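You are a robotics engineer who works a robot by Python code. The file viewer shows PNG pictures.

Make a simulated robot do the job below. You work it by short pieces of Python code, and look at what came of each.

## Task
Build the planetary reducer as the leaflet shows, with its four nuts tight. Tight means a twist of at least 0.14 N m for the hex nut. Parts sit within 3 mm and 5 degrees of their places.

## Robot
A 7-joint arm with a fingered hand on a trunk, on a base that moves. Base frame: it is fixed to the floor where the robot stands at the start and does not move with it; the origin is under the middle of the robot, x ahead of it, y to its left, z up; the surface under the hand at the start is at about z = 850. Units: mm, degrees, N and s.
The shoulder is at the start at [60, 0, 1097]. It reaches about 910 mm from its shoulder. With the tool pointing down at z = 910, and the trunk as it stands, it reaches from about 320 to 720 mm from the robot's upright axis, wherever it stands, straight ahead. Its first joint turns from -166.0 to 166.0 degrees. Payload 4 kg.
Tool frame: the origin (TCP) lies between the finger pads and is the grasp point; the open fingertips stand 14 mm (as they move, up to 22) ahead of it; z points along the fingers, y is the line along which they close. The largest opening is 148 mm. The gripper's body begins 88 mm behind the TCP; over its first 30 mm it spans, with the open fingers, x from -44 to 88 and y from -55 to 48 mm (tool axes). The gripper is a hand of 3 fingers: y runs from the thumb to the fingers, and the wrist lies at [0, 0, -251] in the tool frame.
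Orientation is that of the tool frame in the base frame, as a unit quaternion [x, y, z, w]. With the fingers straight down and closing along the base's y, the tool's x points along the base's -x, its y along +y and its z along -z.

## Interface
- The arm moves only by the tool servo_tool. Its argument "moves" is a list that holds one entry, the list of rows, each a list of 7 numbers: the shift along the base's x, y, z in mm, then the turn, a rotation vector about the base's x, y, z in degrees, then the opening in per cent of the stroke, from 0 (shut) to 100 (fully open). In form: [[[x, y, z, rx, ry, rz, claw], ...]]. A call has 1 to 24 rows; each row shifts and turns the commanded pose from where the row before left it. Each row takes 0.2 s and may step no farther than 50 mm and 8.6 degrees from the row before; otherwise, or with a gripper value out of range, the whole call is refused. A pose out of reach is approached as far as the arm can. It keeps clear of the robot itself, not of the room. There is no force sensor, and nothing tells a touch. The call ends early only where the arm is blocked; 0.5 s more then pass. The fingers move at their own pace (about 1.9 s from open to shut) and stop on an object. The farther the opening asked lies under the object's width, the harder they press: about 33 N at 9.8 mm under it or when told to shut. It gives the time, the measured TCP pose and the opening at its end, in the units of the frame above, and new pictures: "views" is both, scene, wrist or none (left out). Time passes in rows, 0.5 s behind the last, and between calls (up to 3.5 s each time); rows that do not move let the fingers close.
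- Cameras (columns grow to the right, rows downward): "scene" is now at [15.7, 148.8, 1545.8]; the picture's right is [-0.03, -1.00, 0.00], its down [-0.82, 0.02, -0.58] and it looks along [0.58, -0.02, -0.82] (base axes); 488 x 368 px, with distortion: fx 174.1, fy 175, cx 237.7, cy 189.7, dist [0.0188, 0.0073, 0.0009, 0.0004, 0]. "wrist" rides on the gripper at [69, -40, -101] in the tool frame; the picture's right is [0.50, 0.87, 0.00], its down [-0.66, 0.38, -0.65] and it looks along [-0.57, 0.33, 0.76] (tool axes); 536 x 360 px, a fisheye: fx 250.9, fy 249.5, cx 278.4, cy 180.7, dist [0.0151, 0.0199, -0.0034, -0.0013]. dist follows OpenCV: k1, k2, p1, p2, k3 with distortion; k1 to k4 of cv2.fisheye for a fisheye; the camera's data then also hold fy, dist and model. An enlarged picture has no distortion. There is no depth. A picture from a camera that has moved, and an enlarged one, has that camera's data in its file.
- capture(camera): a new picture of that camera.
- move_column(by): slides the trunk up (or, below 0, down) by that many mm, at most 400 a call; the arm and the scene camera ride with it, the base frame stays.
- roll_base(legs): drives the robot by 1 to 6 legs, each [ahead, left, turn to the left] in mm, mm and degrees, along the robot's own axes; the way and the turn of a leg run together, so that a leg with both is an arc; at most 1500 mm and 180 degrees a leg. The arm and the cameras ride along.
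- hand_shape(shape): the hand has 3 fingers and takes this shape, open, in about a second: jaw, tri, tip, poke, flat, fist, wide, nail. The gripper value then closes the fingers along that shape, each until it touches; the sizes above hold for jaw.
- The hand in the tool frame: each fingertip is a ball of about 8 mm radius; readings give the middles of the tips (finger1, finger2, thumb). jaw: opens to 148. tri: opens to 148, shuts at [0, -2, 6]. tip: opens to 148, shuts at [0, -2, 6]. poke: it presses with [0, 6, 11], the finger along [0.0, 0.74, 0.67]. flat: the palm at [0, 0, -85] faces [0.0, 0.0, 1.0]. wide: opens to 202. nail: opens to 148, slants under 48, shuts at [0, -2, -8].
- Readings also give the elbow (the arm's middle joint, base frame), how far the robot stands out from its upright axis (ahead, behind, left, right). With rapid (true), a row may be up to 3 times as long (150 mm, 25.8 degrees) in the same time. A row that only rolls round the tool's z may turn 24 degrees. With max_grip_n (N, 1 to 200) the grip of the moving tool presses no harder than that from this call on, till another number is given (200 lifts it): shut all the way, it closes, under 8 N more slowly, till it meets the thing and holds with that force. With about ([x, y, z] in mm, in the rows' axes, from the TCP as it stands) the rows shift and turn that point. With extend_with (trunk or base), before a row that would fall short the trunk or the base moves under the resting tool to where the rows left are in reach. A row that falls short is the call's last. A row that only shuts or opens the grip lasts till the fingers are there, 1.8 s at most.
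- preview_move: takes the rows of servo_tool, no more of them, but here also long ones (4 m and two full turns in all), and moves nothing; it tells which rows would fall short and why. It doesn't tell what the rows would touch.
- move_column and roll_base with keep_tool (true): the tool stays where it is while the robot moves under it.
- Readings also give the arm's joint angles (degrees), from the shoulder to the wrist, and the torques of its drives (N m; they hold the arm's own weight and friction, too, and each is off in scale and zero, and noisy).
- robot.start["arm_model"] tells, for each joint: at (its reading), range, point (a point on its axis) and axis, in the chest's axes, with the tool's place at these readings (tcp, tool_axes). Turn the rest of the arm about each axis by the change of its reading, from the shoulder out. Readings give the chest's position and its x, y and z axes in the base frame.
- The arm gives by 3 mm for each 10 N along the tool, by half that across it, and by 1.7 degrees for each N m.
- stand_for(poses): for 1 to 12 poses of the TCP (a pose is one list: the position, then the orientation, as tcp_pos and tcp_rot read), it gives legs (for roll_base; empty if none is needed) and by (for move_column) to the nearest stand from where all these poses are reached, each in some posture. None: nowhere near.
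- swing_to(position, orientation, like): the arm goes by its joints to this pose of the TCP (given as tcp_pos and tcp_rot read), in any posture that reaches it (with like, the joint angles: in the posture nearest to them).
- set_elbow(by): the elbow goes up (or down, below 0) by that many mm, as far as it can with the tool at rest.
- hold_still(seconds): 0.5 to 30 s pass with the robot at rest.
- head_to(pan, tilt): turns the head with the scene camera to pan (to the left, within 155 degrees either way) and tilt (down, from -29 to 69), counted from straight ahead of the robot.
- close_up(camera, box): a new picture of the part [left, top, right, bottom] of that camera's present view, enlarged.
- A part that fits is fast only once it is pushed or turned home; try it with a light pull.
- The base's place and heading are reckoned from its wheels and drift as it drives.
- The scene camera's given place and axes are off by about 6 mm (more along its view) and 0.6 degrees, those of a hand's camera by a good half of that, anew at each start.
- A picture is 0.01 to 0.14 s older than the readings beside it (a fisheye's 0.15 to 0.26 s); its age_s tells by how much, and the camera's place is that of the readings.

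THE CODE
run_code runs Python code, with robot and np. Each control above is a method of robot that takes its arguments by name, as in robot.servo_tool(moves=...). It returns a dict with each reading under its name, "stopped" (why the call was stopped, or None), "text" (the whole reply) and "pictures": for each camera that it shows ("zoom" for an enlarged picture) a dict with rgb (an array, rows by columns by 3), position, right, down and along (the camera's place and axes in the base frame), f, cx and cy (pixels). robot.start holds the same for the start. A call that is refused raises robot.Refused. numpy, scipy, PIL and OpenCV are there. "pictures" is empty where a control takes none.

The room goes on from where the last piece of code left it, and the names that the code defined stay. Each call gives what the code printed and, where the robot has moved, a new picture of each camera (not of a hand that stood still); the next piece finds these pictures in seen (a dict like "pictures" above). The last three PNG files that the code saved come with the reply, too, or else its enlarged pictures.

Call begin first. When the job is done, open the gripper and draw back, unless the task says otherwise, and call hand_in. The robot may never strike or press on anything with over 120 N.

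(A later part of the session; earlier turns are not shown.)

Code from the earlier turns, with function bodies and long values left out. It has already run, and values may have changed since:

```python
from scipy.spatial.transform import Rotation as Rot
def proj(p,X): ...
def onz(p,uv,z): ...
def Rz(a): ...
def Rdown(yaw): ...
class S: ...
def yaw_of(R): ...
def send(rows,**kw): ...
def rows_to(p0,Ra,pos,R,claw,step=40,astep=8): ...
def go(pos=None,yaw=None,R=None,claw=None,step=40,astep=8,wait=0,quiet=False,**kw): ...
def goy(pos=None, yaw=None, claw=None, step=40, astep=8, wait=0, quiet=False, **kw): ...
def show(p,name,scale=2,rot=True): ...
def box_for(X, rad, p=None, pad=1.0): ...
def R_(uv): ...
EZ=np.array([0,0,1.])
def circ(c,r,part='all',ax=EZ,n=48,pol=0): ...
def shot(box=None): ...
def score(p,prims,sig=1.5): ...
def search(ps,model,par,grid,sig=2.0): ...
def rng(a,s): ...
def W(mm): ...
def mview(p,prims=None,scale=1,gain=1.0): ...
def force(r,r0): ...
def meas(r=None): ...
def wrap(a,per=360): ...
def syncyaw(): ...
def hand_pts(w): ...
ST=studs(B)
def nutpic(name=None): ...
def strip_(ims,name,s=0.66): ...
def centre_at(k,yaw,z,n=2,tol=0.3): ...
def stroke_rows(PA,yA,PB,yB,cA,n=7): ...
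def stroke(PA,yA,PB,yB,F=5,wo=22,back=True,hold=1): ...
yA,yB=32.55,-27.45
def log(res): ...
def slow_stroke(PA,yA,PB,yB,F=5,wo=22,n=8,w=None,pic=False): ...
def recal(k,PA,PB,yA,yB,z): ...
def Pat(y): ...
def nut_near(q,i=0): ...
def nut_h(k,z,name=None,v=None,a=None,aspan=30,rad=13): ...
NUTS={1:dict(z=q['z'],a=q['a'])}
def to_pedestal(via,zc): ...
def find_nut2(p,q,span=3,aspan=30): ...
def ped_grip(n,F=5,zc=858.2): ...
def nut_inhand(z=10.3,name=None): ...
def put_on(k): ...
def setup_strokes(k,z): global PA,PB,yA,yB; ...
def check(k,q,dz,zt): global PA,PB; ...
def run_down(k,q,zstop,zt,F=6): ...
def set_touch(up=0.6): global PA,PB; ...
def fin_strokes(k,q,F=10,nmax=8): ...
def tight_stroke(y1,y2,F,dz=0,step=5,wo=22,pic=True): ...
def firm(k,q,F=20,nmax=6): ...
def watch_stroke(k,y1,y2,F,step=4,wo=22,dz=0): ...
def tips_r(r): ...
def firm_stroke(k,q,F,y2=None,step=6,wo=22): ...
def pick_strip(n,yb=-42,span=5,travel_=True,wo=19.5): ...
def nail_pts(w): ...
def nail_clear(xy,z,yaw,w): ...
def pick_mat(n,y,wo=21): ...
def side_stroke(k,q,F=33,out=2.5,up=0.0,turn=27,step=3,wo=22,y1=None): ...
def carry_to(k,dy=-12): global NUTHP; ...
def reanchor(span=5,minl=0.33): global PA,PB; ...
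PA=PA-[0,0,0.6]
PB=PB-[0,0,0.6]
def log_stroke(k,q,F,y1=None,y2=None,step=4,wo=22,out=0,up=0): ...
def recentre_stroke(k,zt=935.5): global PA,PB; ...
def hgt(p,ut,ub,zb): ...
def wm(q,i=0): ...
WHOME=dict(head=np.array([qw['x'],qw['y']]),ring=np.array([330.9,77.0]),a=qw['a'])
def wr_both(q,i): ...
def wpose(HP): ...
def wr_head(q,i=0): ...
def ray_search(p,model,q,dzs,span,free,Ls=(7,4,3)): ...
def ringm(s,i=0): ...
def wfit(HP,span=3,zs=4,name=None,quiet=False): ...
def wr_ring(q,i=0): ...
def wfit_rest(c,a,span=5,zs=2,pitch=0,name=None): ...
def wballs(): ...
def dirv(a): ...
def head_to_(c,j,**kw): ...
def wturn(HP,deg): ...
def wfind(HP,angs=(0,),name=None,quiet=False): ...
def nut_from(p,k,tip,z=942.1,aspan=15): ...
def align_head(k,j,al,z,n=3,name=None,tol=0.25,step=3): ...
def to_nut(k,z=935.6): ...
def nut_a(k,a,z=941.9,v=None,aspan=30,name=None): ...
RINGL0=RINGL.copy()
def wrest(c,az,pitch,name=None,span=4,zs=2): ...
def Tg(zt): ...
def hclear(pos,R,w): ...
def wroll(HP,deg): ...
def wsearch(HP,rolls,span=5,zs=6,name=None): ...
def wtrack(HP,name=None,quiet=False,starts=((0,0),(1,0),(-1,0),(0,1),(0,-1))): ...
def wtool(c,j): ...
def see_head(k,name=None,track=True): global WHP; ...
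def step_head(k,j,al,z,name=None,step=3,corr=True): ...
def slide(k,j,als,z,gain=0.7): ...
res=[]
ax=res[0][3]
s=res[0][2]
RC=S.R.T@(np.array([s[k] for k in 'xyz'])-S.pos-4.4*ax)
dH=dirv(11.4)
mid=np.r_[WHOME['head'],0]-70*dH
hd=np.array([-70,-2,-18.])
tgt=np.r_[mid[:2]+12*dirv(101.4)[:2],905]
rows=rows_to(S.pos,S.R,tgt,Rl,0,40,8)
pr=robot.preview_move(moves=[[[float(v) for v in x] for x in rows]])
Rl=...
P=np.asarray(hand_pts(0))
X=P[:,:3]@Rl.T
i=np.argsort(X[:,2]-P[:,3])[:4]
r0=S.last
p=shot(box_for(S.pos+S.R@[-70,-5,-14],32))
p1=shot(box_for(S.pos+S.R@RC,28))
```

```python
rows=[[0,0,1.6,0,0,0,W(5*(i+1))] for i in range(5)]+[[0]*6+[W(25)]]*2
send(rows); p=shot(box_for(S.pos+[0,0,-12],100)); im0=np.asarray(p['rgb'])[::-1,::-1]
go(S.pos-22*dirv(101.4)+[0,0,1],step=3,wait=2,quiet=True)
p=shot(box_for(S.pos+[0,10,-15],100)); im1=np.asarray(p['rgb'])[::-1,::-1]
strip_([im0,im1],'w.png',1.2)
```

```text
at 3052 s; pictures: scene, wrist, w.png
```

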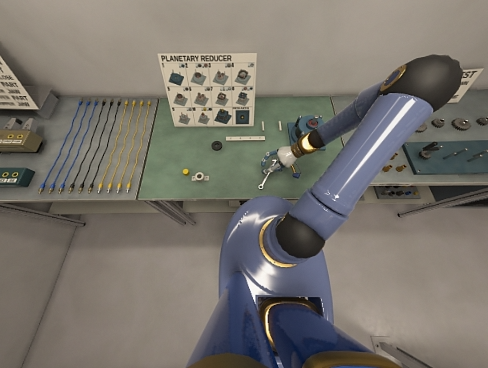

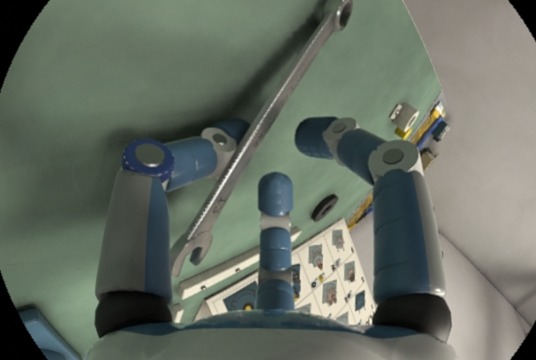

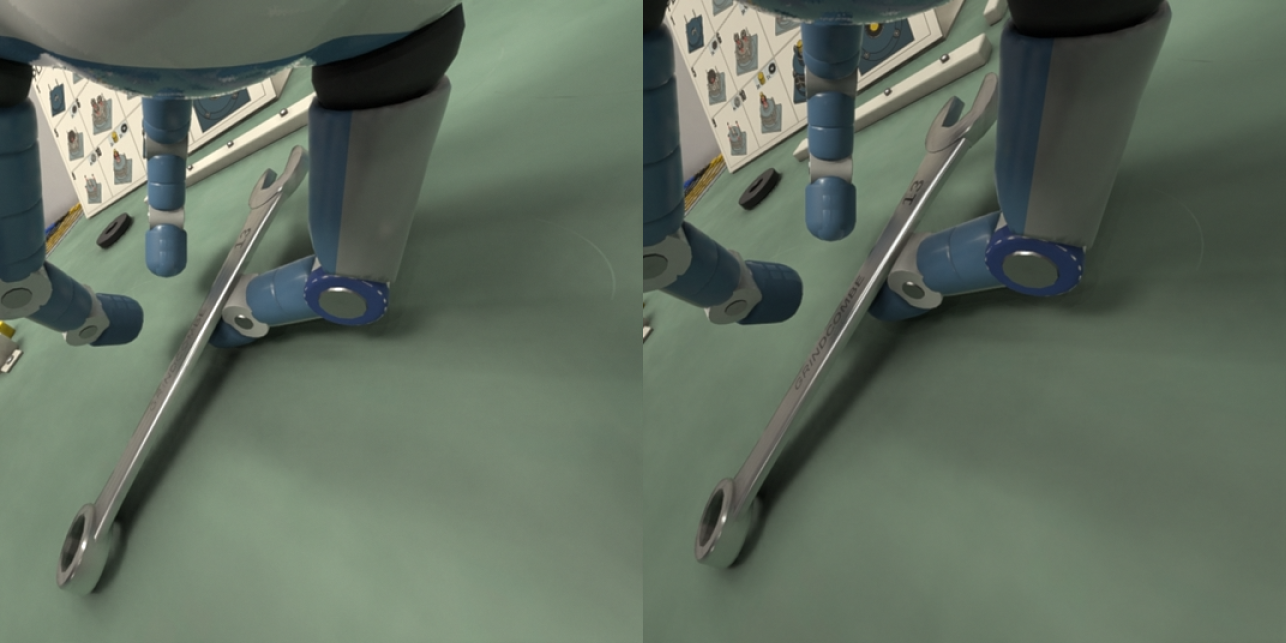

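```python
go(S.pos+22*dirv(101.4),step=4,quiet=True)
tb=np.array(S.last['fingertips'][2]); Tb=S.pos+S.R@tb; print(Tb,hclear(S.pos,S.R,25)['mat'])
ims=[]
for lean,pit,zb in ((32,8,862.5),(22,5,860.5),(12,2,860.0),(0,0,860.0)):
    Rl=Rz(11.4)@Rot.from_euler('x',lean,degrees=True).as_matrix()@Rot.from_euler('y',pit,degrees=True).as_matrix()@Rz(-11.4)@Rdown(11.4)
    Tb=Tb-2.5*dirv(101.4); pos=np.r_[Tb[:2],zb]-Rl@tb; print(lean,pos,hclear(pos,Rl,25)['mat'])
    go(pos,R=Rl,step=2,astep=3,wait=1,quiet=True); syncyaw()
    p=shot(box_for(S.pos+[0,0,-12],100)); ims.append(np.asarray(p['rgb'])[::-1,::-1])
strip_(ims,'w.png',0.8)
```

```text
[408.44  93.96 864.47] 5.3
32 [407.6  105.71 878.86] 3.2
22 [407.25 105.74 874.21] 1.2
12 [407.   105.3  870.64] 0.6
0 [406.92 104.57 866.5 ] 0.6
at 3059 s; pictures: scene, wrist, w.png
```

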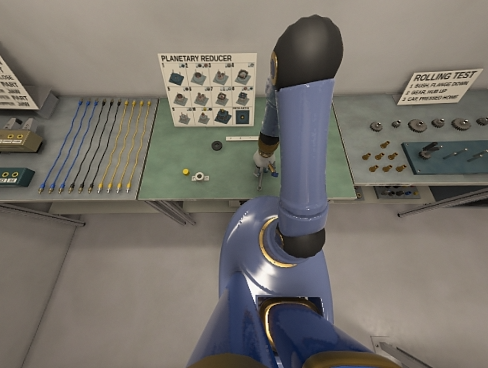

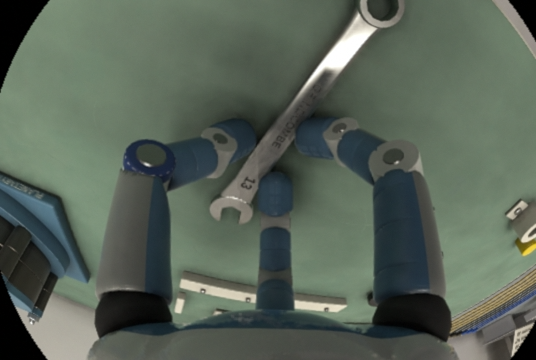

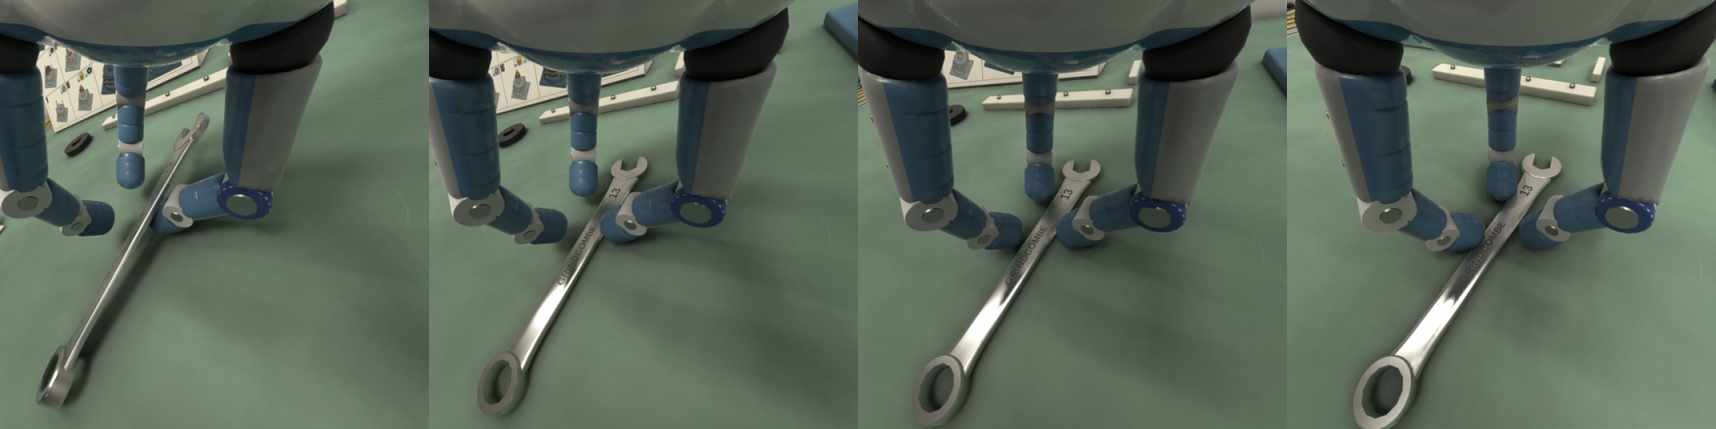

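```python
go(S.pos+[0,0,2],claw=W(42),wait=3,quiet=True); goy(S.pos+[0,0,60],yaw=11.4,step=10,claw=W(60),wait=3)
RINGL=RINGL0.copy()
p=shot(box_for([405,95,856],100)); show(p['rgb'],'w0.png',1.2)
c,Rw,hc,dw=wrest([478,112,856],11.4,0,'w.png',span=9)
print(WHOME)
```

```text
t=3061 cmd [406.92 104.57 928.5 ] yaw 11.4 | err [-1.51  0.09 -0.1 ] [ 0.62 -0.4  -0.49] | w 59.6 | stop None
   head z -76.7 inl 0.43; ring z -69.1 inl 0.49; length 155.2 of 151.1
  wrench: head in tool [-60.28  -1.28  73.19] jaw-yaw 14.5 ring up 1.1 deg roll -1.6 inl [0.45 0.47] w 59.6
   head [466.3 115.2 855.3] ring [318.   86.6 859.9] dir 10.8 pitch -1.1
{'head': array([478.91, 107.32]), 'ring': array([330.9,  77. ]), 'a': np.float64(26.568667474174646)}
at 3061 s; pictures: scene, wrist, w0.png, w.png
```

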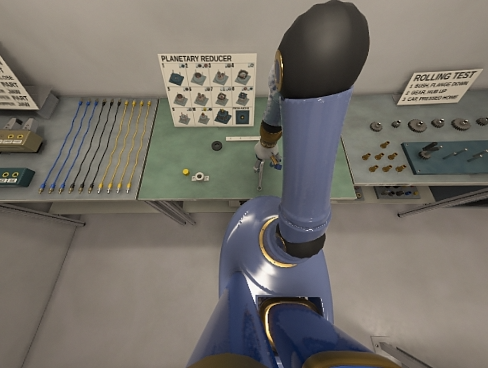

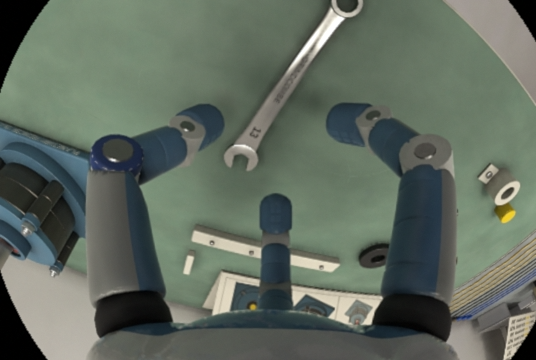

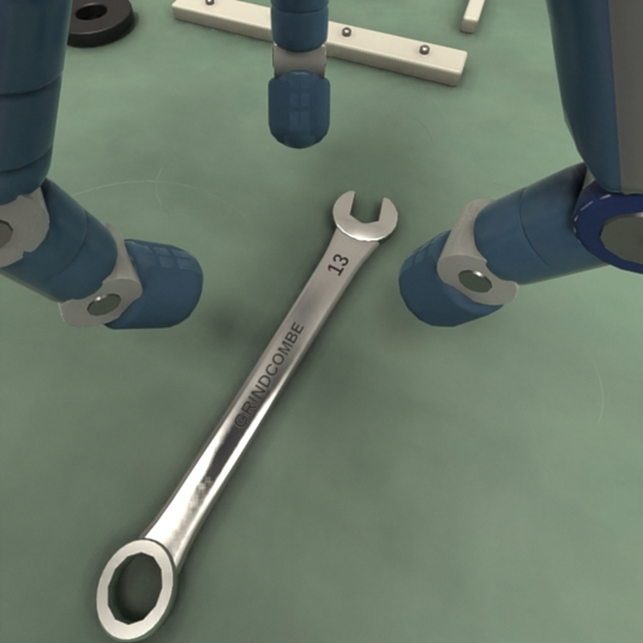

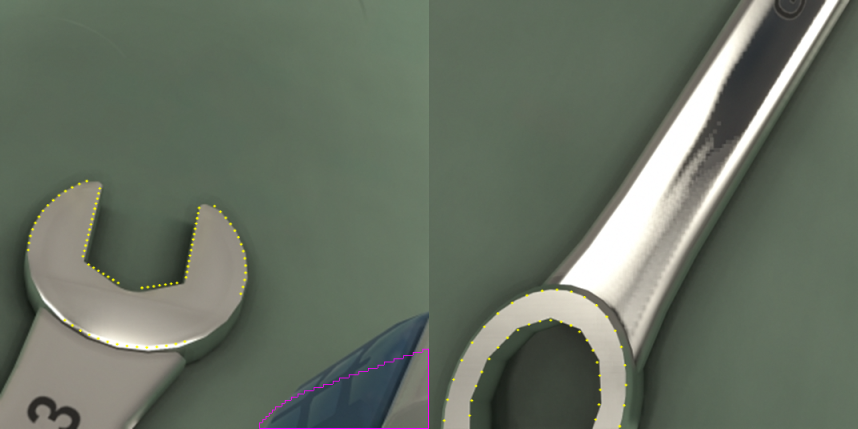

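```python
goy(np.array([480,40,1010.]),quiet=True)
S.last=robot.hand_shape(shape='nail'); S.claw=100; goy(claw=W(22),wait=6,quiet=True)
k=1; q=to_nut(1); q=nut_a(1,49); print(q); print(S.last['fingertips'],PA,PB,meas()[0]-S.pos)
strip_([S.im,S.raw],'n.png',1)
```

```text
yaw 32.5 cmd [605.98 -34.25 956.27] left [ 0.06 -0.07 -0.57] inl 0.50
  yaw 32.5 cmd [606.55 -33.69 937.36] left [-0.28 -0.38 -0.29] inl 0.53
  yaw -27.5 cmd [605.56 -33.16 936.19] left [0.39 0.08 0.38] inl 0.47
  yaw 32.5 cmd [605.78 -34.28 936.28] left [ 0.33  0.13 -0.19] inl 0.57
  nut top 942.55 (942.02) a 49.5 inl 0.76 tip off -0.18 -0.20
{'x': np.float64(606.6906777415899), 'y': np.float64(-33.2129256768365), 'z': np.float64(942.0062406450974), 'a': np.float64(49.29121807633971), 'inl': 0.5625}
[[17.4, 8.6, -7.8], [-16.2, 9.6, -7.9], [-0.2, -18.9, -7.9]] [606.11 -34.14 936.09] [605.95 -33.07 936.57] [ 0.99  1.09 -0.59]
at 3084 s; pictures: scene, wrist, n.png
```

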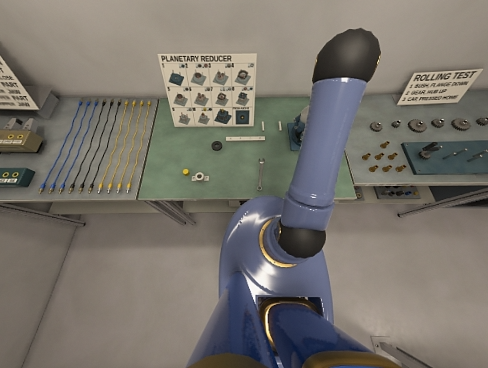

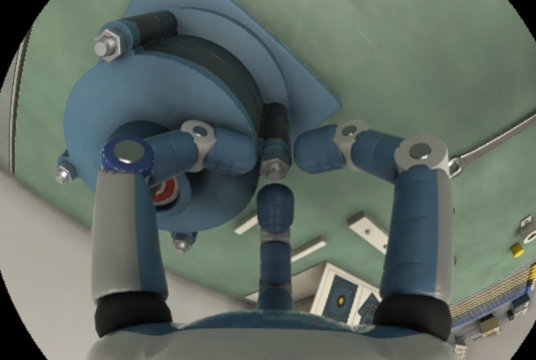

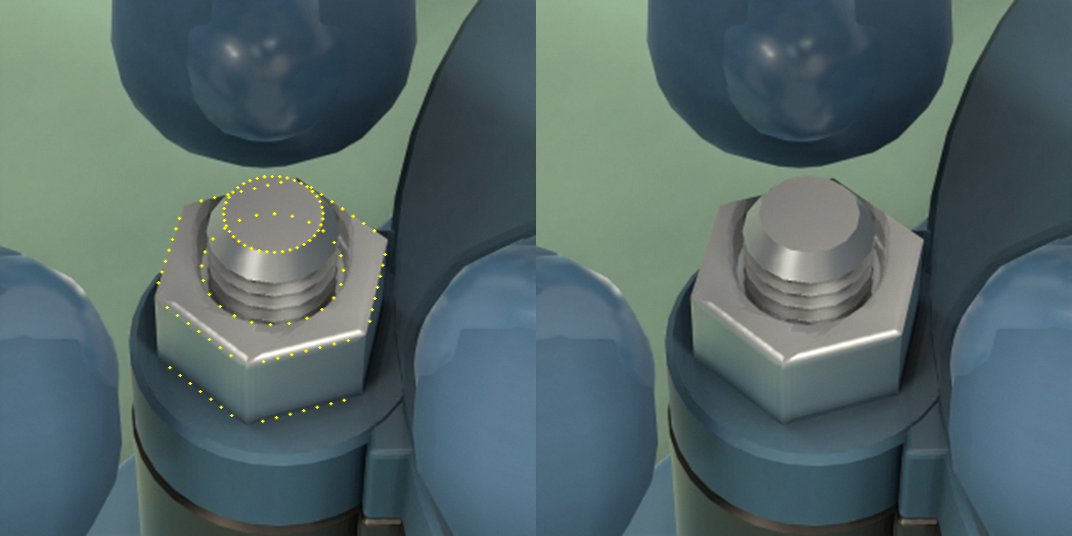

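```python
def circum(T):
    A=2*(T[1:,:2]-T[0,:2]); b=(T[1:,:2]**2).sum(1)-(T[0,:2]**2).sum(); c=np.linalg.solve(A,b); return c,np.linalg.norm(T[0,:2]-c)
def diag(r,r0,tag=''):
    t,Rt=meas(r); T=np.array(r['fingertips']); c,rho=circum(T); X=t+T@Rt.T
    print('  %s yaw %.1f (cmd %.1f) w %.1f rho %.2f c'%(tag,yaw_of(Rt),wrap(S.yaw),r['gripper_width'],rho),np.round(c,1),'ball z',np.round(X[:,2],1),'dz %.1f'%(t[2]-S.pos[2]),'t7 %.2f'%(r['joint torques'][6]),'F',np.round(force(r,r0),1))
    return rho
r0=S.last; diag(r0,r0,'open'); ims=[]
r=send([[0]*7]*4,max_grip_n=3); diag(r,r0,'F3'); ims.append(nutpic())
r=send([[0,0,-1,0,0,0,0]]*2+[[0]*7]*2); diag(r,r0,'down2'); ims.append(nutpic())
r=send([[0]*7]*3,max_grip_n=8); diag(r,r0,'F8'); ims.append(nutpic())
r=send([[0,0,-1,0,0,0,0]]*2+[[0]*7]*2); diag(r,r0,'down4'); ims.append(nutpic())
r=send([[0]*7]*3,max_grip_n=15); diag(r,r0,'F15'); ims.append(nutpic())
strip_([im[::2,::2] for im in ims],'n.png',1)
```

```text
open yaw 32.0 (cmd 32.6) w 21.9 rho 19.05 c [0.3 0.1] ball z [943.3 943.5 943.3] dz -0.6 t7 0.04 F [-0. -0. -0.]
  F3 yaw 32.0 (cmd 32.6) w 7.7 rho 11.81 c [-0.1  0.1] ball z [947.6 947.6 947.3] dz 3.2 t7 0.00 F [-0.3  0.   5.8]
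  down2 yaw 32.3 (cmd 32.6) w 7.3 rho 9.88 c [-0.8 -1.4] ball z [943.  942.6 943.1] dz -0.4 t7 0.21 F [ 1.5 -0.1  1.2]
  F8 yaw 32.5 (cmd 32.6) w 7.1 rho 9.24 c [-0.6 -0.5] ball z [942.7 943.  942.3] dz -1.4 t7 0.25 F [ 0.6  0.7 -0.9]
  down4 yaw 32.5 (cmd 32.6) w 7.1 rho 8.54 c [ 0.1 -0.4] ball z [942.5 942.  942.6] dz 0.5 t7 0.28 F [0.2 0.1 3.3]
  F15 yaw 32.5 (cmd 32.6) w 7.4 rho 8.70 c [0.4 0.4] ball z [943.5 943.1 943.4] dz 0.3 t7 0.33 F [ 0.4 -0.4  3.2]
at 3090 s; pictures: scene, wrist, n.png
```

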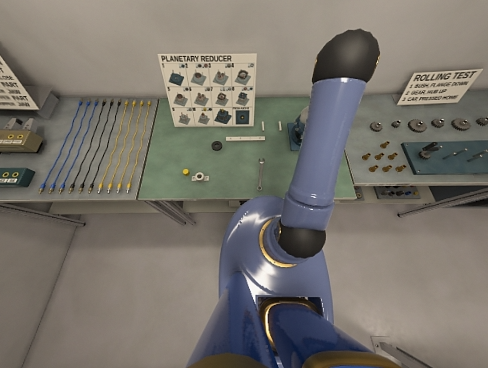

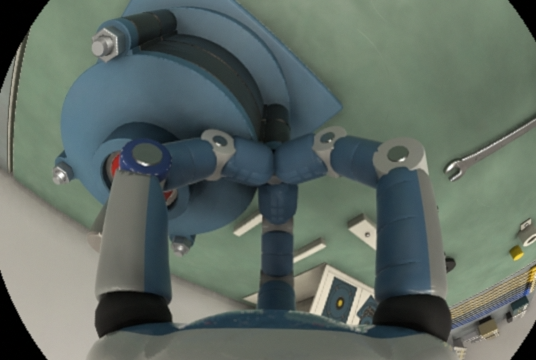

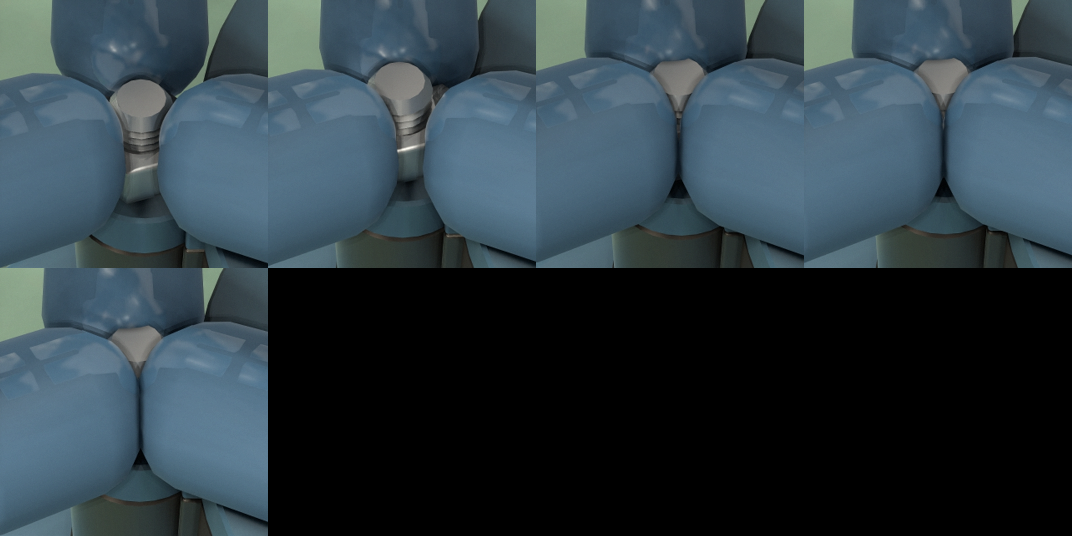

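```python
print(S.last['fingertips'])
r=send([[0]*7]*2); diag(r,r0,'hold')
r=send([[0,0,0,0,0,0,W(22)],[0,0,2,0,0,0,W(22)],[0,0,2,0,0,0,W(22)]]+[[0]*6+[W(22)]]*3); diag(r,r0,'open')
for i in range(3):
    q=nut_a(1,45); print(S.last['clock'],'a %.1f z %.2f inl %.2f'%(q['a']%60,q['z'],q['inl']))
    if i<2: S.last=robot.hold_still(seconds=10)
strip_([S.im,S.raw],'n.png',1)
```

```text
[[8.3, 4.1, -11.1], [-6.2, 6.1, -10.7], [-0.5, -8.2, -11.0]]
  hold yaw 32.5 (cmd 32.6) w 7.4 rho 8.65 c [0.3 0.4] ball z [943.4 943.2 943.4] dz 0.3 t7 0.34 F [ 0.2 -0.4  3.3]
  open yaw 32.2 (cmd 32.6) w 22.0 rho 18.85 c [-0.9 -0.3] ball z [943.5 943.7 943.6] dz -0.7 t7 0.03 F [ 0.5 -0.3  0.5]
3092.0 a 43.8 z 942.45 inl 0.39
3102.0 a 44.0 z 942.47 inl 0.39
3112.0 a 44.3 z 942.46 inl 0.38
at 3112 s; pictures: scene, wrist, n.png
```

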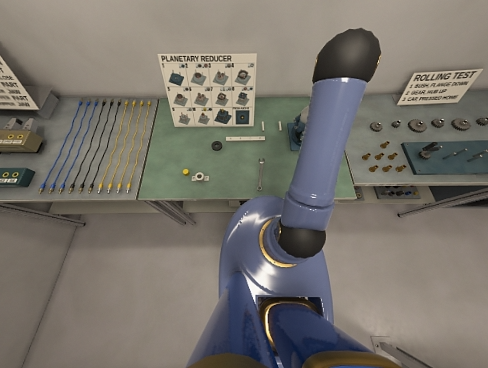

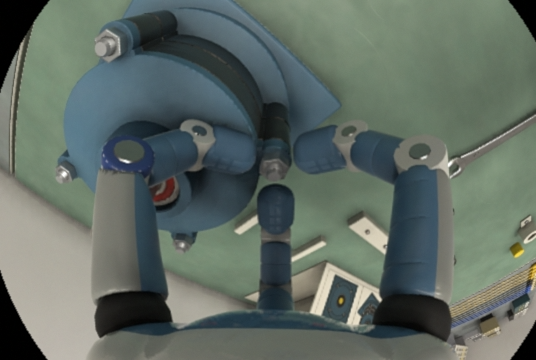

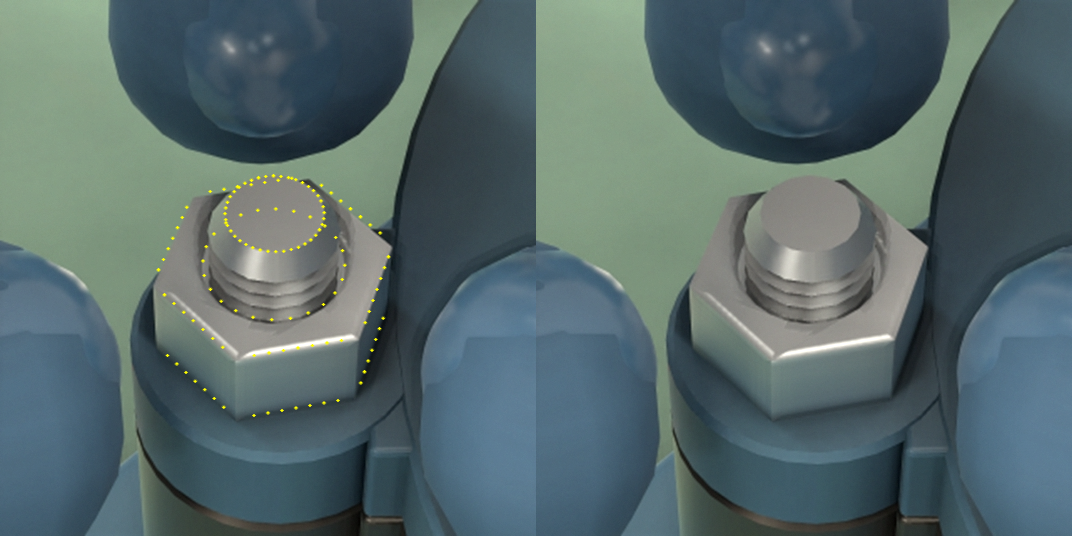

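```python
def cam_twist(k,Fs=(8,15,25,40),turn=10,step=2,down=4,tmax=0.75):
    r0=S.last; P0=S.pos.copy(); y0=S.yaw; log=[]
    r=send([[0]*7]*4,max_grip_n=3); 
    r=send([[0,0,-down/4,0,0,0,0]]*2+[[0]*7]*2); diag(r,r0,'F3')
    for i,F in enumerate(Fs):
        r=send([[0]*7]*3,max_grip_n=F)
        if i==0: r=send([[0,0,-down/4,0,0,0,0]]*2+[[0]*7]*2)
        diag(r,r0,'F%d'%F)
    n=int(round(turn/step))
    for i in range(n):
        d=Pat(S.yaw-step)-Pat(S.yaw)
        r=send([[*d,0,0,-step,0],[0]*7,[0]*7]); S.yaw-=step; diag(r,r0,'turn'); assert not r['stopped']
        if r['joint torques'][6]>tmax: break
    r=send([[0,0,0,0,0,0,W(22)],[0,0,down/2,0,0,0,W(22)],[0,0,down/2,0,0,0,W(22)]]+[[0]*6+[W(22)]]*3); diag(r,r0,'open')
cam_twist(1)
q=nut_a(1,40); print(S.last['clock'],'a %.1f z %.2f inl %.2f'%(q['a']%60,q['z'],q['inl']))
strip_([S.im,S.raw],'n.png',1)
```

```text
F3 yaw 32.3 (cmd 32.6) w 6.0 rho 9.42 c [-0.3 -0.7] ball z [943.  943.  942.6] dz -0.2 t7 0.23 F [1.3 0.5 0.5]
  F8 yaw 32.4 (cmd 32.6) w 6.4 rho 9.50 c [-0.   0.6] ball z [942.4 942.7 942.5] dz 0.5 t7 0.28 F [ 0.1 -0.7  3.4]
  F15 yaw 32.5 (cmd 32.6) w 8.9 rho 9.01 c [-0.4 -0.9] ball z [943.5 943.8 943.3] dz 0.2 t7 0.38 F [ 0.4 -0.1  1.3]
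  F25 yaw 32.2 (cmd 32.6) w 5.0 rho 8.66 c [ 0.6 -1.9] ball z [947.6 948.7 944. ] dz 4.3 t7 -0.03 F [ 1.7  2.8 12.3]
  F40 yaw 32.2 (cmd 32.6) w 4.3 rho 8.76 c [-0.7 -1.6] ball z [947.7 948.5 943. ] dz 4.4 t7 0.16 F [ 3.9  5.4 13.5]
  turn yaw 30.3 (cmd 30.6) w 4.6 rho 8.80 c [ 0.8 -2.2] ball z [946.8 948.6 943.3] dz 3.7 t7 0.30 F [ 4.9  5.8 12.6]
  turn yaw 28.2 (cmd 28.6) w 4.0 rho 8.60 c [ 0.4 -1.3] ball z [948.1 948.  943.3] dz 5.0 t7 0.14 F [ 2.   3.9 13.9]
  turn yaw 26.1 (cmd 26.6) w 4.7 rho 8.63 c [ 0.4 -1.4] ball z [949.5 949.5 946.4] dz 6.4 t7 0.12 F [ 4.3  5.4 16.8]
  turn yaw 24.1 (cmd 24.6) w 3.6 rho 8.63 c [ 0.6 -0.8] ball z [948.7 949.  944.5] dz 5.2 t7 -0.05 F [ 3.5  5.1 14.9]
  turn yaw 22.3 (cmd 22.6) w 3.1 rho 8.65 c [ 0.6 -0.8] ball z [947.7 949.  944.6] dz 5.3 t7 0.09 F [ 1.9  3.9 18. ]
  open yaw 22.3 (cmd 22.6) w 22.5 rho 19.06 c [-0.  -0.4] ball z [942.2 942.7 942.3] dz -1.4 t7 0.05 F [ 0.4 -0.2  0.7]
3125.6 a 45.8 z 942.58 inl 0.50
at 3126 s; pictures: scene, wrist, n.png
```

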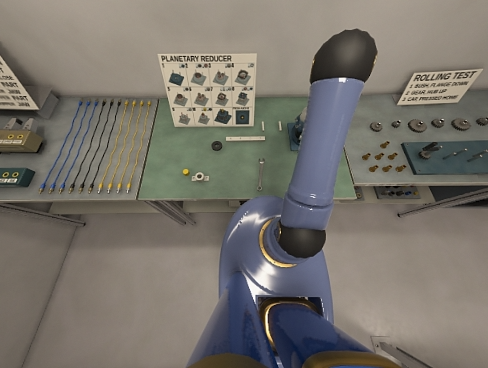

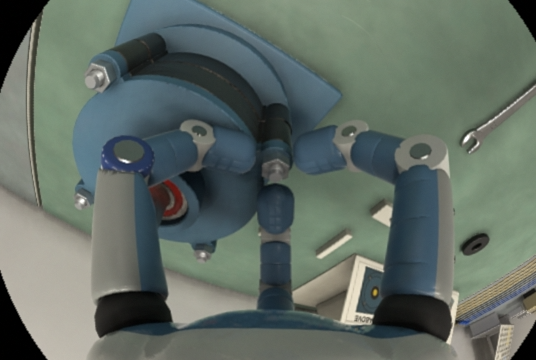

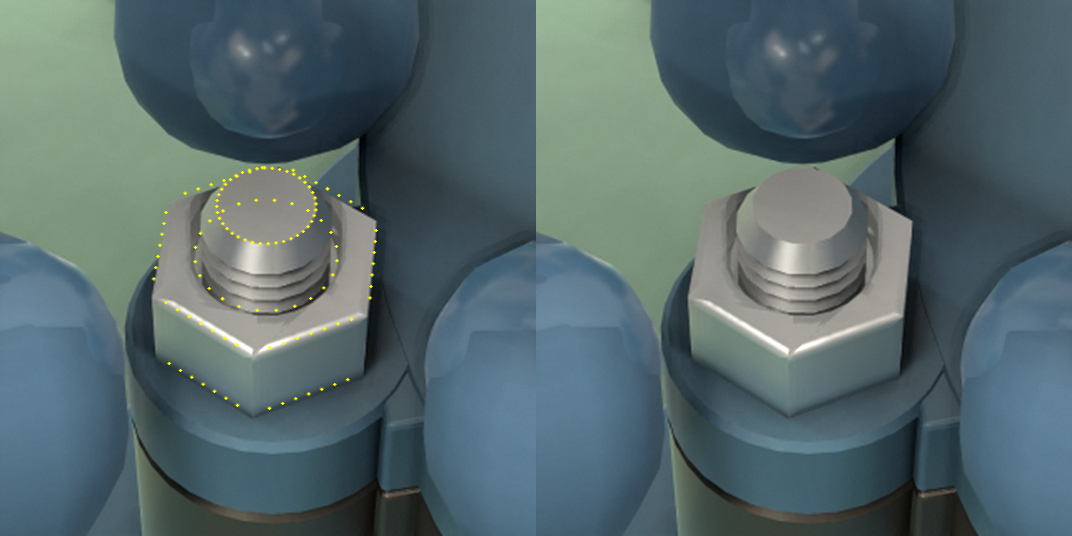

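```python
def at_yaw(y):
    goy(Pat(S.yaw)+[0,0,1.5],claw=W(22),quiet=True); goy(Pat(y)+[0,0,1.5],yaw=y,quiet=True); goy(Pat(y),wait=3,quiet=True)
def cam(k,Fs=(8,15),down=4,pics=True):
    r0=S.last; ims=[]; T=[]
    r=send([[0]*7]*4,max_grip_n=3); diag(r,r0,'F3 ')
    r=send([[0,0,-down/4,0,0,0,0]]*2+[[0]*7]*2); diag(r,r0,'F3d'); ims.append(nutpic())
    for i,F in enumerate(Fs):
        r=send([[0]*7]*3,max_grip_n=F)
        if i==0: r=send([[0,0,-down/4,0,0,0,0]]*2+[[0]*7]*2)
        diag(r,r0,'F%d'%F)
    if not Fs: send([[0,0,-down/2,0,0,0,0]])
    r=send([[0,0,0,0,0,0,W(22)],[0,0,down/2,0,0,0,W(22)],[0,0,down/2,0,0,0,W(22)]]+[[0]*6+[W(22)]]*3); diag(r,r0,'open')
    return ims
at_yaw(0.); q=nut_a(1,46); print('before a %.1f z %.2f inl %.2f'%(q['a']%60,q['z'],q['inl'])); im0=S.raw
ims=cam(1,Fs=(8,))
q=nut_a(1,52); print('after a %.1f z %.2f inl %.2f'%(q['a']%60,q['z'],q['inl']))
strip_([im0,ims[0],S.raw],'n.png',1)
```

```text
before a 45.1 z 942.39 inl 0.34
  F3  yaw -0.3 (cmd 0.0) w 5.8 rho 10.62 c [-0.1  0.1] ball z [945.4 944.5 945.8] dz 1.4 t7 0.07 F [0.5 0.5 5.6]
  F3d yaw -0.3 (cmd 0.0) w 5.9 rho 11.74 c [-0.3 -0.2] ball z [944.6 944.2 944. ] dz 2.5 t7 0.07 F [1.3 0.1 6.5]
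  F8 yaw -0.2 (cmd 0.0) w 6.0 rho 10.60 c [-0.2 -0.6] ball z [944.8 944.9 945.1] dz 4.9 t7 0.02 F [ 0.5  0.  14.5]
  open yaw -0.3 (cmd 0.0) w 22.6 rho 19.97 c [-0.1 -0.2] ball z [944.7 944.4 944.6] dz 0.2 t7 0.04 F [ 0.1 -0.1  0.6]
after a 0.9 z 942.48 inl 0.38
at 3134 s; pictures: scene, wrist, n.png
```

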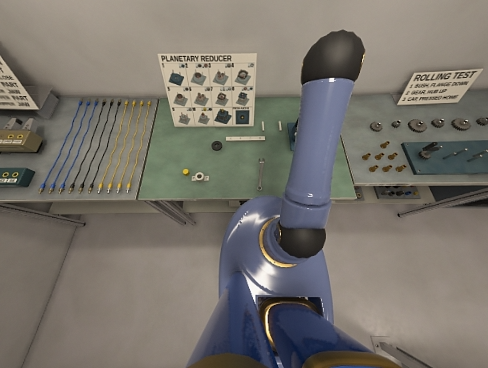

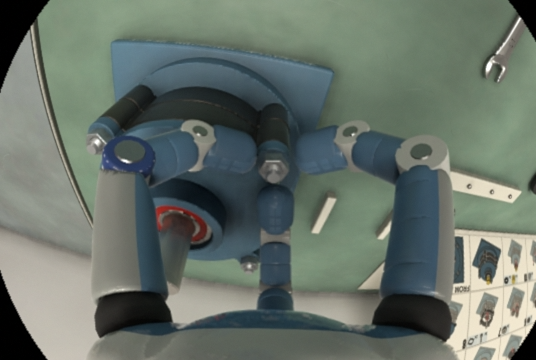

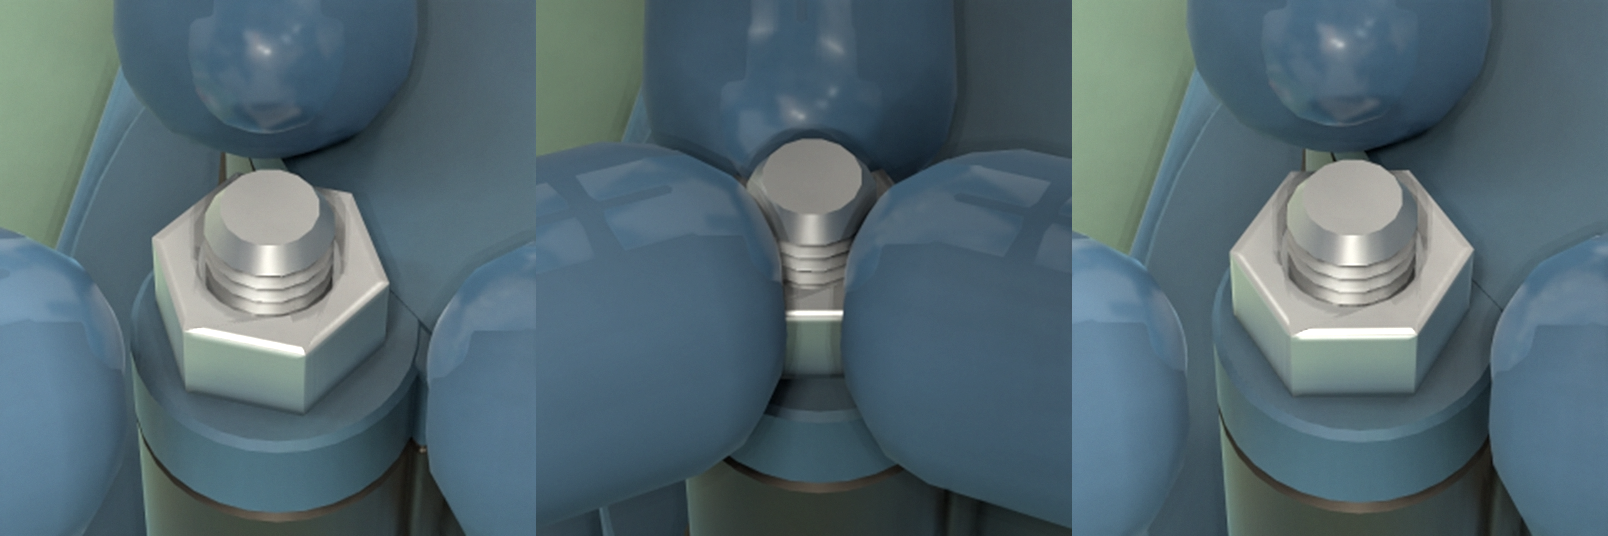

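```python
import cv2
KF=np.array([[250.9,0,278.4],[0,249.5,180.7],[0,0,1.]]); DF=np.array([0.0151,0.0199,-0.0034,-0.0013])
def ray_tool(u,v):
    n=cv2.fisheye.undistortPoints(np.array([[[u,v]]],float),KF,DF)[0,0]; d=np.array([n[0],n[1],1.]); return S.cR@(d/np.linalg.norm(d))
def side_poses(X,az,el,dists=(90,110,130,150,180),yawr=(-200,95)):
    out=[]; vd=-np.array([np.cos(np.radians(el))*np.cos(np.radians(az)),np.cos(np.radians(el))*np.sin(np.radians(az)),np.sin(np.radians(el))])
    for (u,v) in [(55,200),(55,235),(490,200),(490,235),(205,250),(345,250),(205,275),(345,275)]:
        rt=ray_tool(u,v); R0=Rot.align_vectors([vd],[rt])[0].as_matrix()
        for ro in range(0,360,5):
            R=Rot.from_rotvec(vd*ro,degrees=True).as_matrix()@R0; tilt=np.degrees(np.arccos(-R[2,2]))
            if tilt>42: continue
            for d in dists:
                pos=X-d*vd-R@S.ct; cl=hclear(pos,R,24); c=min(cl['body'],cl['studs'],cl['boss'],cl['shaft'],cl['flange'],cl['mat']+8)
                if c>14: out.append((d,tilt,c,(u,v),pos,R)); break
    return sorted(out,key=lambda o:(o[0],o[1]))
X=np.r_[ST[1],938.]; SP=side_poses(X,232,4)
for o in SP[:12]: print(o[0],round(o[1]),o[2],o[3],np.round(o[4]),round(yaw_of(o[5])),np.round(o[4]-251*o[5][:,2]))
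```

```text
110 28 14.2 (55, 235) [517.  -7. 890.] 71 [ 543. -120. 1112.]
110 32 15.7 (55, 235) [514.  -4. 897.] 70 [ 554. -129. 1111.]
110 35 14.6 (55, 200) [516.  -0. 906.] 73 [ 541. -144. 1110.]
110 36 17.1 (55, 235) [512.  -1. 905.] 69 [ 565. -138. 1109.]
110 39 15.5 (55, 200) [514.   2. 914.] 71 [ 552. -152. 1108.]
110 40 18.5 (55, 235) [510.   1. 914.] 68 [ 576. -147. 1105.]
130 21 14.1 (55, 235) [512. -29. 877.] 74 [ 508. -118. 1111.]
130 24 21.5 (55, 235) [509. -26. 884.] 72 [ 519. -127. 1113.]
130 26 20.1 (55, 200) [512. -25. 885.] 77 [ 495. -133. 1110.]
130 29 27.6 (55, 200) [509. -21. 892.] 76 [ 506. -142. 1112.]
130 32 29.5 (55, 200) [506. -19. 899.] 74 [ 517. -151. 1112.]
150 24 14.5 (55, 200) [504. -44. 879.] 78 [ 471. -140. 1109.]
at 3134 s; pictures: none, as the robot has not moved
```

```python
NUTS[1]['a']=60.9
def minclear(pos,R,w=24):
    cl=hclear(pos,R,w); return min(cl['body'],cl['studs'],cl['boss'],cl['shaft'],cl['flange'])
def goto_side(pos,R,ztop=1010):
    assert min(minclear(np.r_[pos[:2],z],R) for z in np.linspace(pos[2],ztop,10))>8
    go(np.r_[pos[:2],ztop],R=R,quiet=True); syncyaw(); go(pos,step=15,wait=4); syncyaw()
goy(S.pos+[0,0,12],step=4,quiet=True); goy(np.r_[S.pos[:2],1010],quiet=True)
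o=SP[9]; goy(np.r_[o[4][:2],1010],yaw=70,quiet=True); goto_side(o[4],o[5])
p=shot(box_for(np.r_[ST[1],939.],15)); S.pside=p; show(np.clip(np.asarray(p['rgb'])*1.2,0,255).astype(np.uint8),'s.png',2); print(p['position'],p['f'])
```

```text
t=3142 cmd [509.   -21.41 891.66] yaw 75.6 | err [ 0.4   0.46 -0.96] [ 0.24  0.78 -0.38] | w 22.6 | stop None
[ 527.   -135.25  947.07] 927.8
at 3142 s; pictures: scene, wrist, s.png
```

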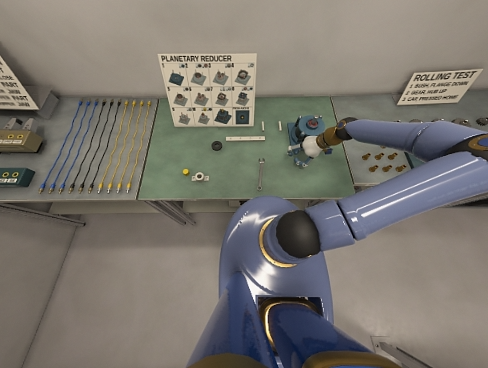

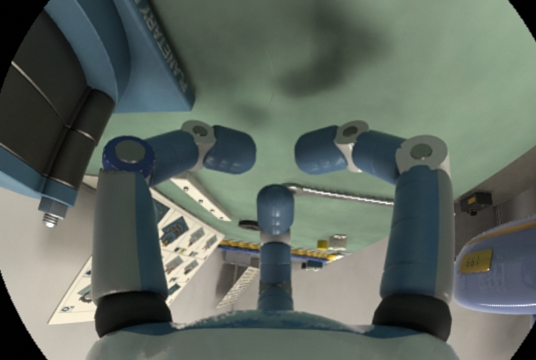

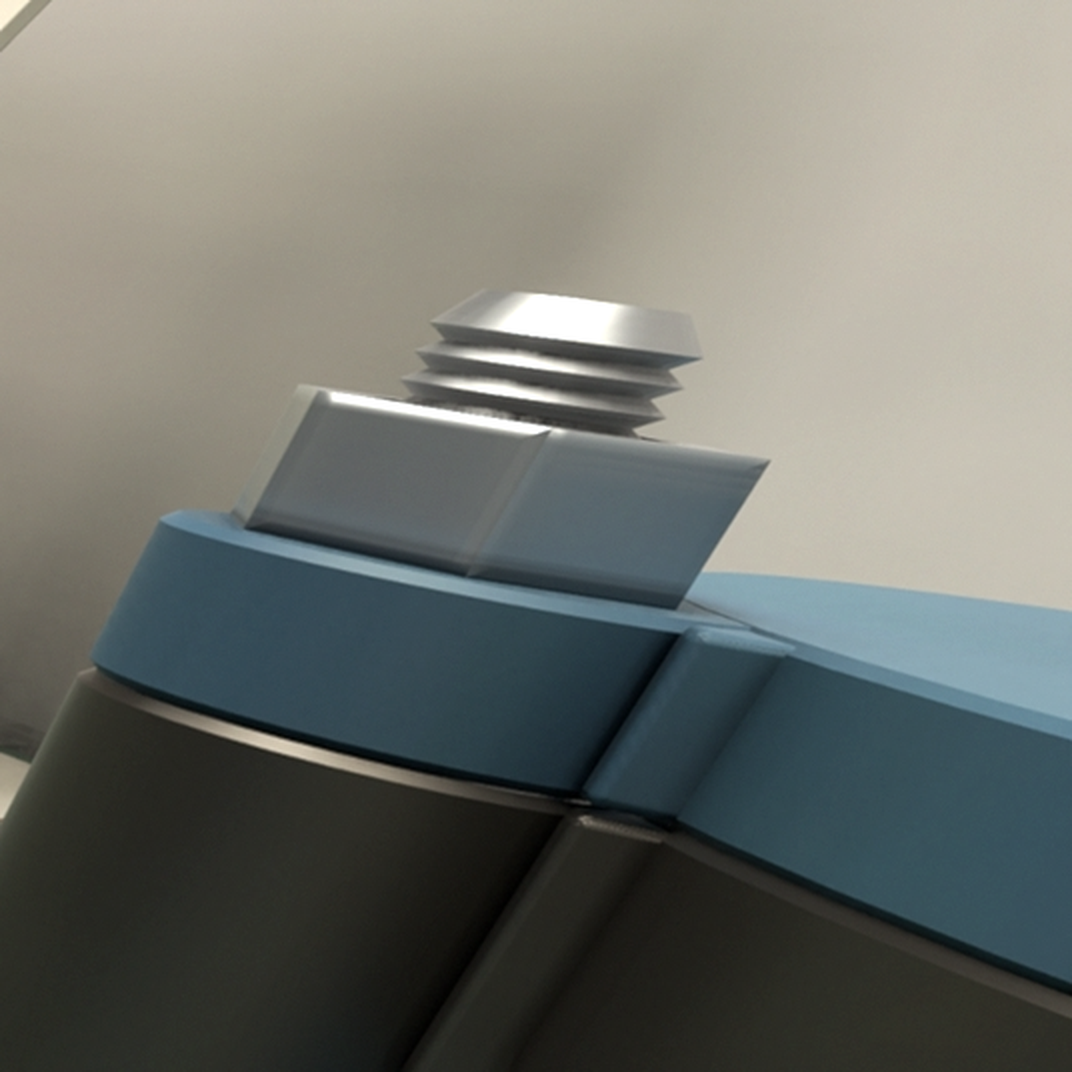

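```python
def rectify(p,X,half=13,ppm=40,hv=None):
    hv=hv or half; cam=np.asarray(p['position'],float); d=X-cam; d/=np.linalg.norm(d); r=np.cross(d,EZ); r/=np.linalg.norm(r); u=np.cross(r,d)
    a=np.arange(-half,half,1/ppm); b=np.arange(hv,-hv,-1/ppm); A,Bb=np.meshgrid(a,b); P=X+A[...,None]*r+Bb[...,None]*u
    uv=proj(p,P.reshape(-1,3)).reshape(A.shape+(2,)).astype(np.float32)
    return cv2.remap(np.asarray(p['rgb']),uv[...,0],uv[...,1],cv2.INTER_CUBIC),d,r,u
X=np.r_[ST[1],939.]; im,d,r,u=rectify(S.pside,X,14,40,11); print(np.degrees(np.arcsin(-d[2])))
im=np.clip(im*1.25,0,255).astype(np.uint8); im2=im.copy()
for i in range(0,im.shape[0],40): im2[i,:25]=(255,255,0); im2[i,-25:]=(255,255,0)
from PIL import Image
Image.fromarray(im2).save('s.png')
```

```text
3.5601094456344105
at 3142 s; pictures: s.png
```

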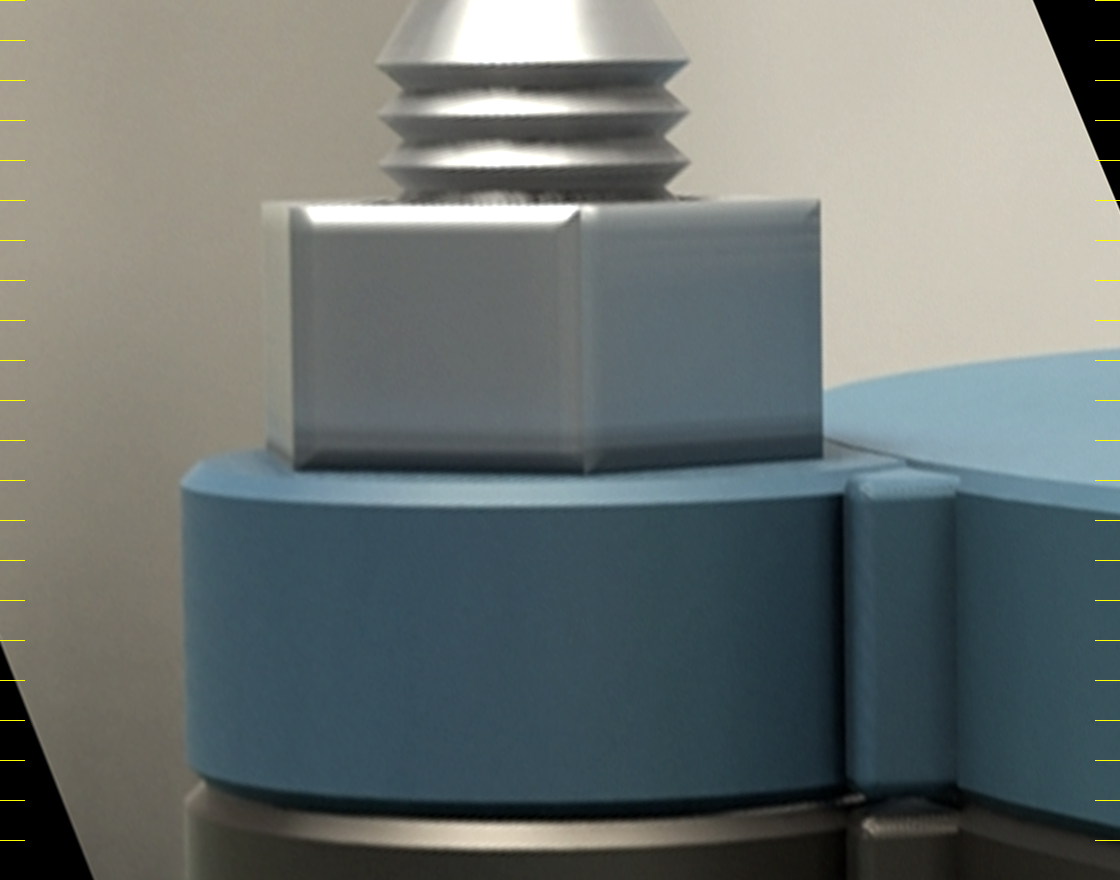

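```python
def work_nut(k,a,F=(8,15),lag=14,step=3,tstop=0.3,turn=True,down=4,maxturn=60):
    y=yA-((yA-(a-lag))%60)
    if y<yB+1e-6: y=yB
    if (a-yA)%60<lag and (a-yA)%60>lag-9: y=yA
    at_yaw(y); q=nut_a(k,a); a=q['a']; print(' before a %.1f lag %.1f inl %.2f'%(a%60,wrap(a-y,60),q['inl'])); im0=S.raw
    r0=S.last; t0=0.04
    r=send([[0]*7]*4,max_grip_n=3)
    r=send([[0,0,-down/4,0,0,0,0]]*2+[[0]*7]*2); diag(r,r0,'F3')
    for i,f in enumerate(F):
        r=send([[0]*7]*3,max_grip_n=f)
        if i==0: r=send([[0,0,-down/4,0,0,0,0]]*2+[[0]*7]*2)
        diag(r,r0,'F%d'%f)
        if r['joint torques'][6]-t0<0.1: break
    T=[]; y0=S.yaw
    while turn and S.yaw-step>=yB-0.01 and r['joint torques'][6]-t0<tstop and y0-S.yaw<maxturn:
        d=Pat(S.yaw-step)-Pat(S.yaw); r=send([[*d,0,0,-step,0],[0]*7]); S.yaw-=step; assert not r['stopped']
        t,Rt=meas(r); bz=(t+np.array(r['fingertips'])@Rt.T)[:,2].mean(); T.append('%.0f:%.2f/%.1f'%(S.yaw,r['joint torques'][6],bz))
    if T: print('  ',' '.join(T))
    im1=nutpic()
    r=send([[0,0,0,0,0,0,W(22)],[0,0,down/2,0,0,0,W(22)],[0,0,down/2,0,0,0,W(22)]]+[[0]*6+[W(22)]]*3)
    q=nut_a(k,S.yaw+8); print(' after a %.1f (lag %.1f) inl %.2f; hand turned %.0f; free t7 %.2f'%(q['a']%60,wrap(q['a']-S.yaw,60),q['inl'],y0-S.yaw,r['joint torques'][6])); NUTS[k]['a']=q['a']%60
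    strip_([im0,im1,S.raw],'n.png',0.7)
    return q
go(np.r_[S.pos[:2],1010],step=20,quiet=True); goy(quiet=True); syncyaw()
k=2; q=to_nut(2); q=nut_a(2,q['a']); print(q['a']%60,q['z'],q['inl'])
q=work_nut(2,q['a'])
```

```text
yaw 2.5 cmd [ 635.2  -126.2   956.43] left [ 0.25 -0.07 -0.25] inl 0.52
  yaw 2.5 cmd [ 635.   -126.54  936.88] left [ 0.11  0.1  -0.11] inl 0.47
  yaw -57.5 cmd [ 634.8  -125.9   937.32] left [-0.08 -0.33  0.14] inl 0.59
  yaw 2.5 cmd [ 635.44 -125.75  937.02] left [-0.36 -0.25 -0.22] inl 0.47
  nut top 942.22 (942.28) a 0.6 inl 0.57 tip off 0.06 0.10
0.5946824711117958 942.361401636595 0.4827586206896552
 before a 0.5 lag 13.9 inl 0.39
  F3 yaw -13.8 (cmd -13.4) w 5.6 rho 11.78 c [-0.8  2.3] ball z [943.9 943.7 944.3] dz 1.6 t7 0.03 F [ 1.1 -1.3  6.1]
  F8 yaw -13.8 (cmd -13.4) w 8.3 rho 10.73 c [-0.8  1.5] ball z [946.4 945.3 945.6] dz 3.3 t7 0.04 F [ 0.5 -0.4 13.4]
   -16:0.10/946.2 -19:0.08/946.2 -22:0.06/946.2 -25:0.07/946.9 -28:0.09/946.8 -31:0.09/946.8 -34:0.09/946.8 -37:0.09/946.8 -40:0.11/946.8 -43:0.03/946.8 -46:0.05/946.7 -49:0.13/946.5 -52:0.11/946.5 -55:0.10/946.6
 after a 7.2 (lag 2.6) inl 0.45; hand turned 42; free t7 0.03
at 3180 s; pictures: scene, wrist, n.png
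```

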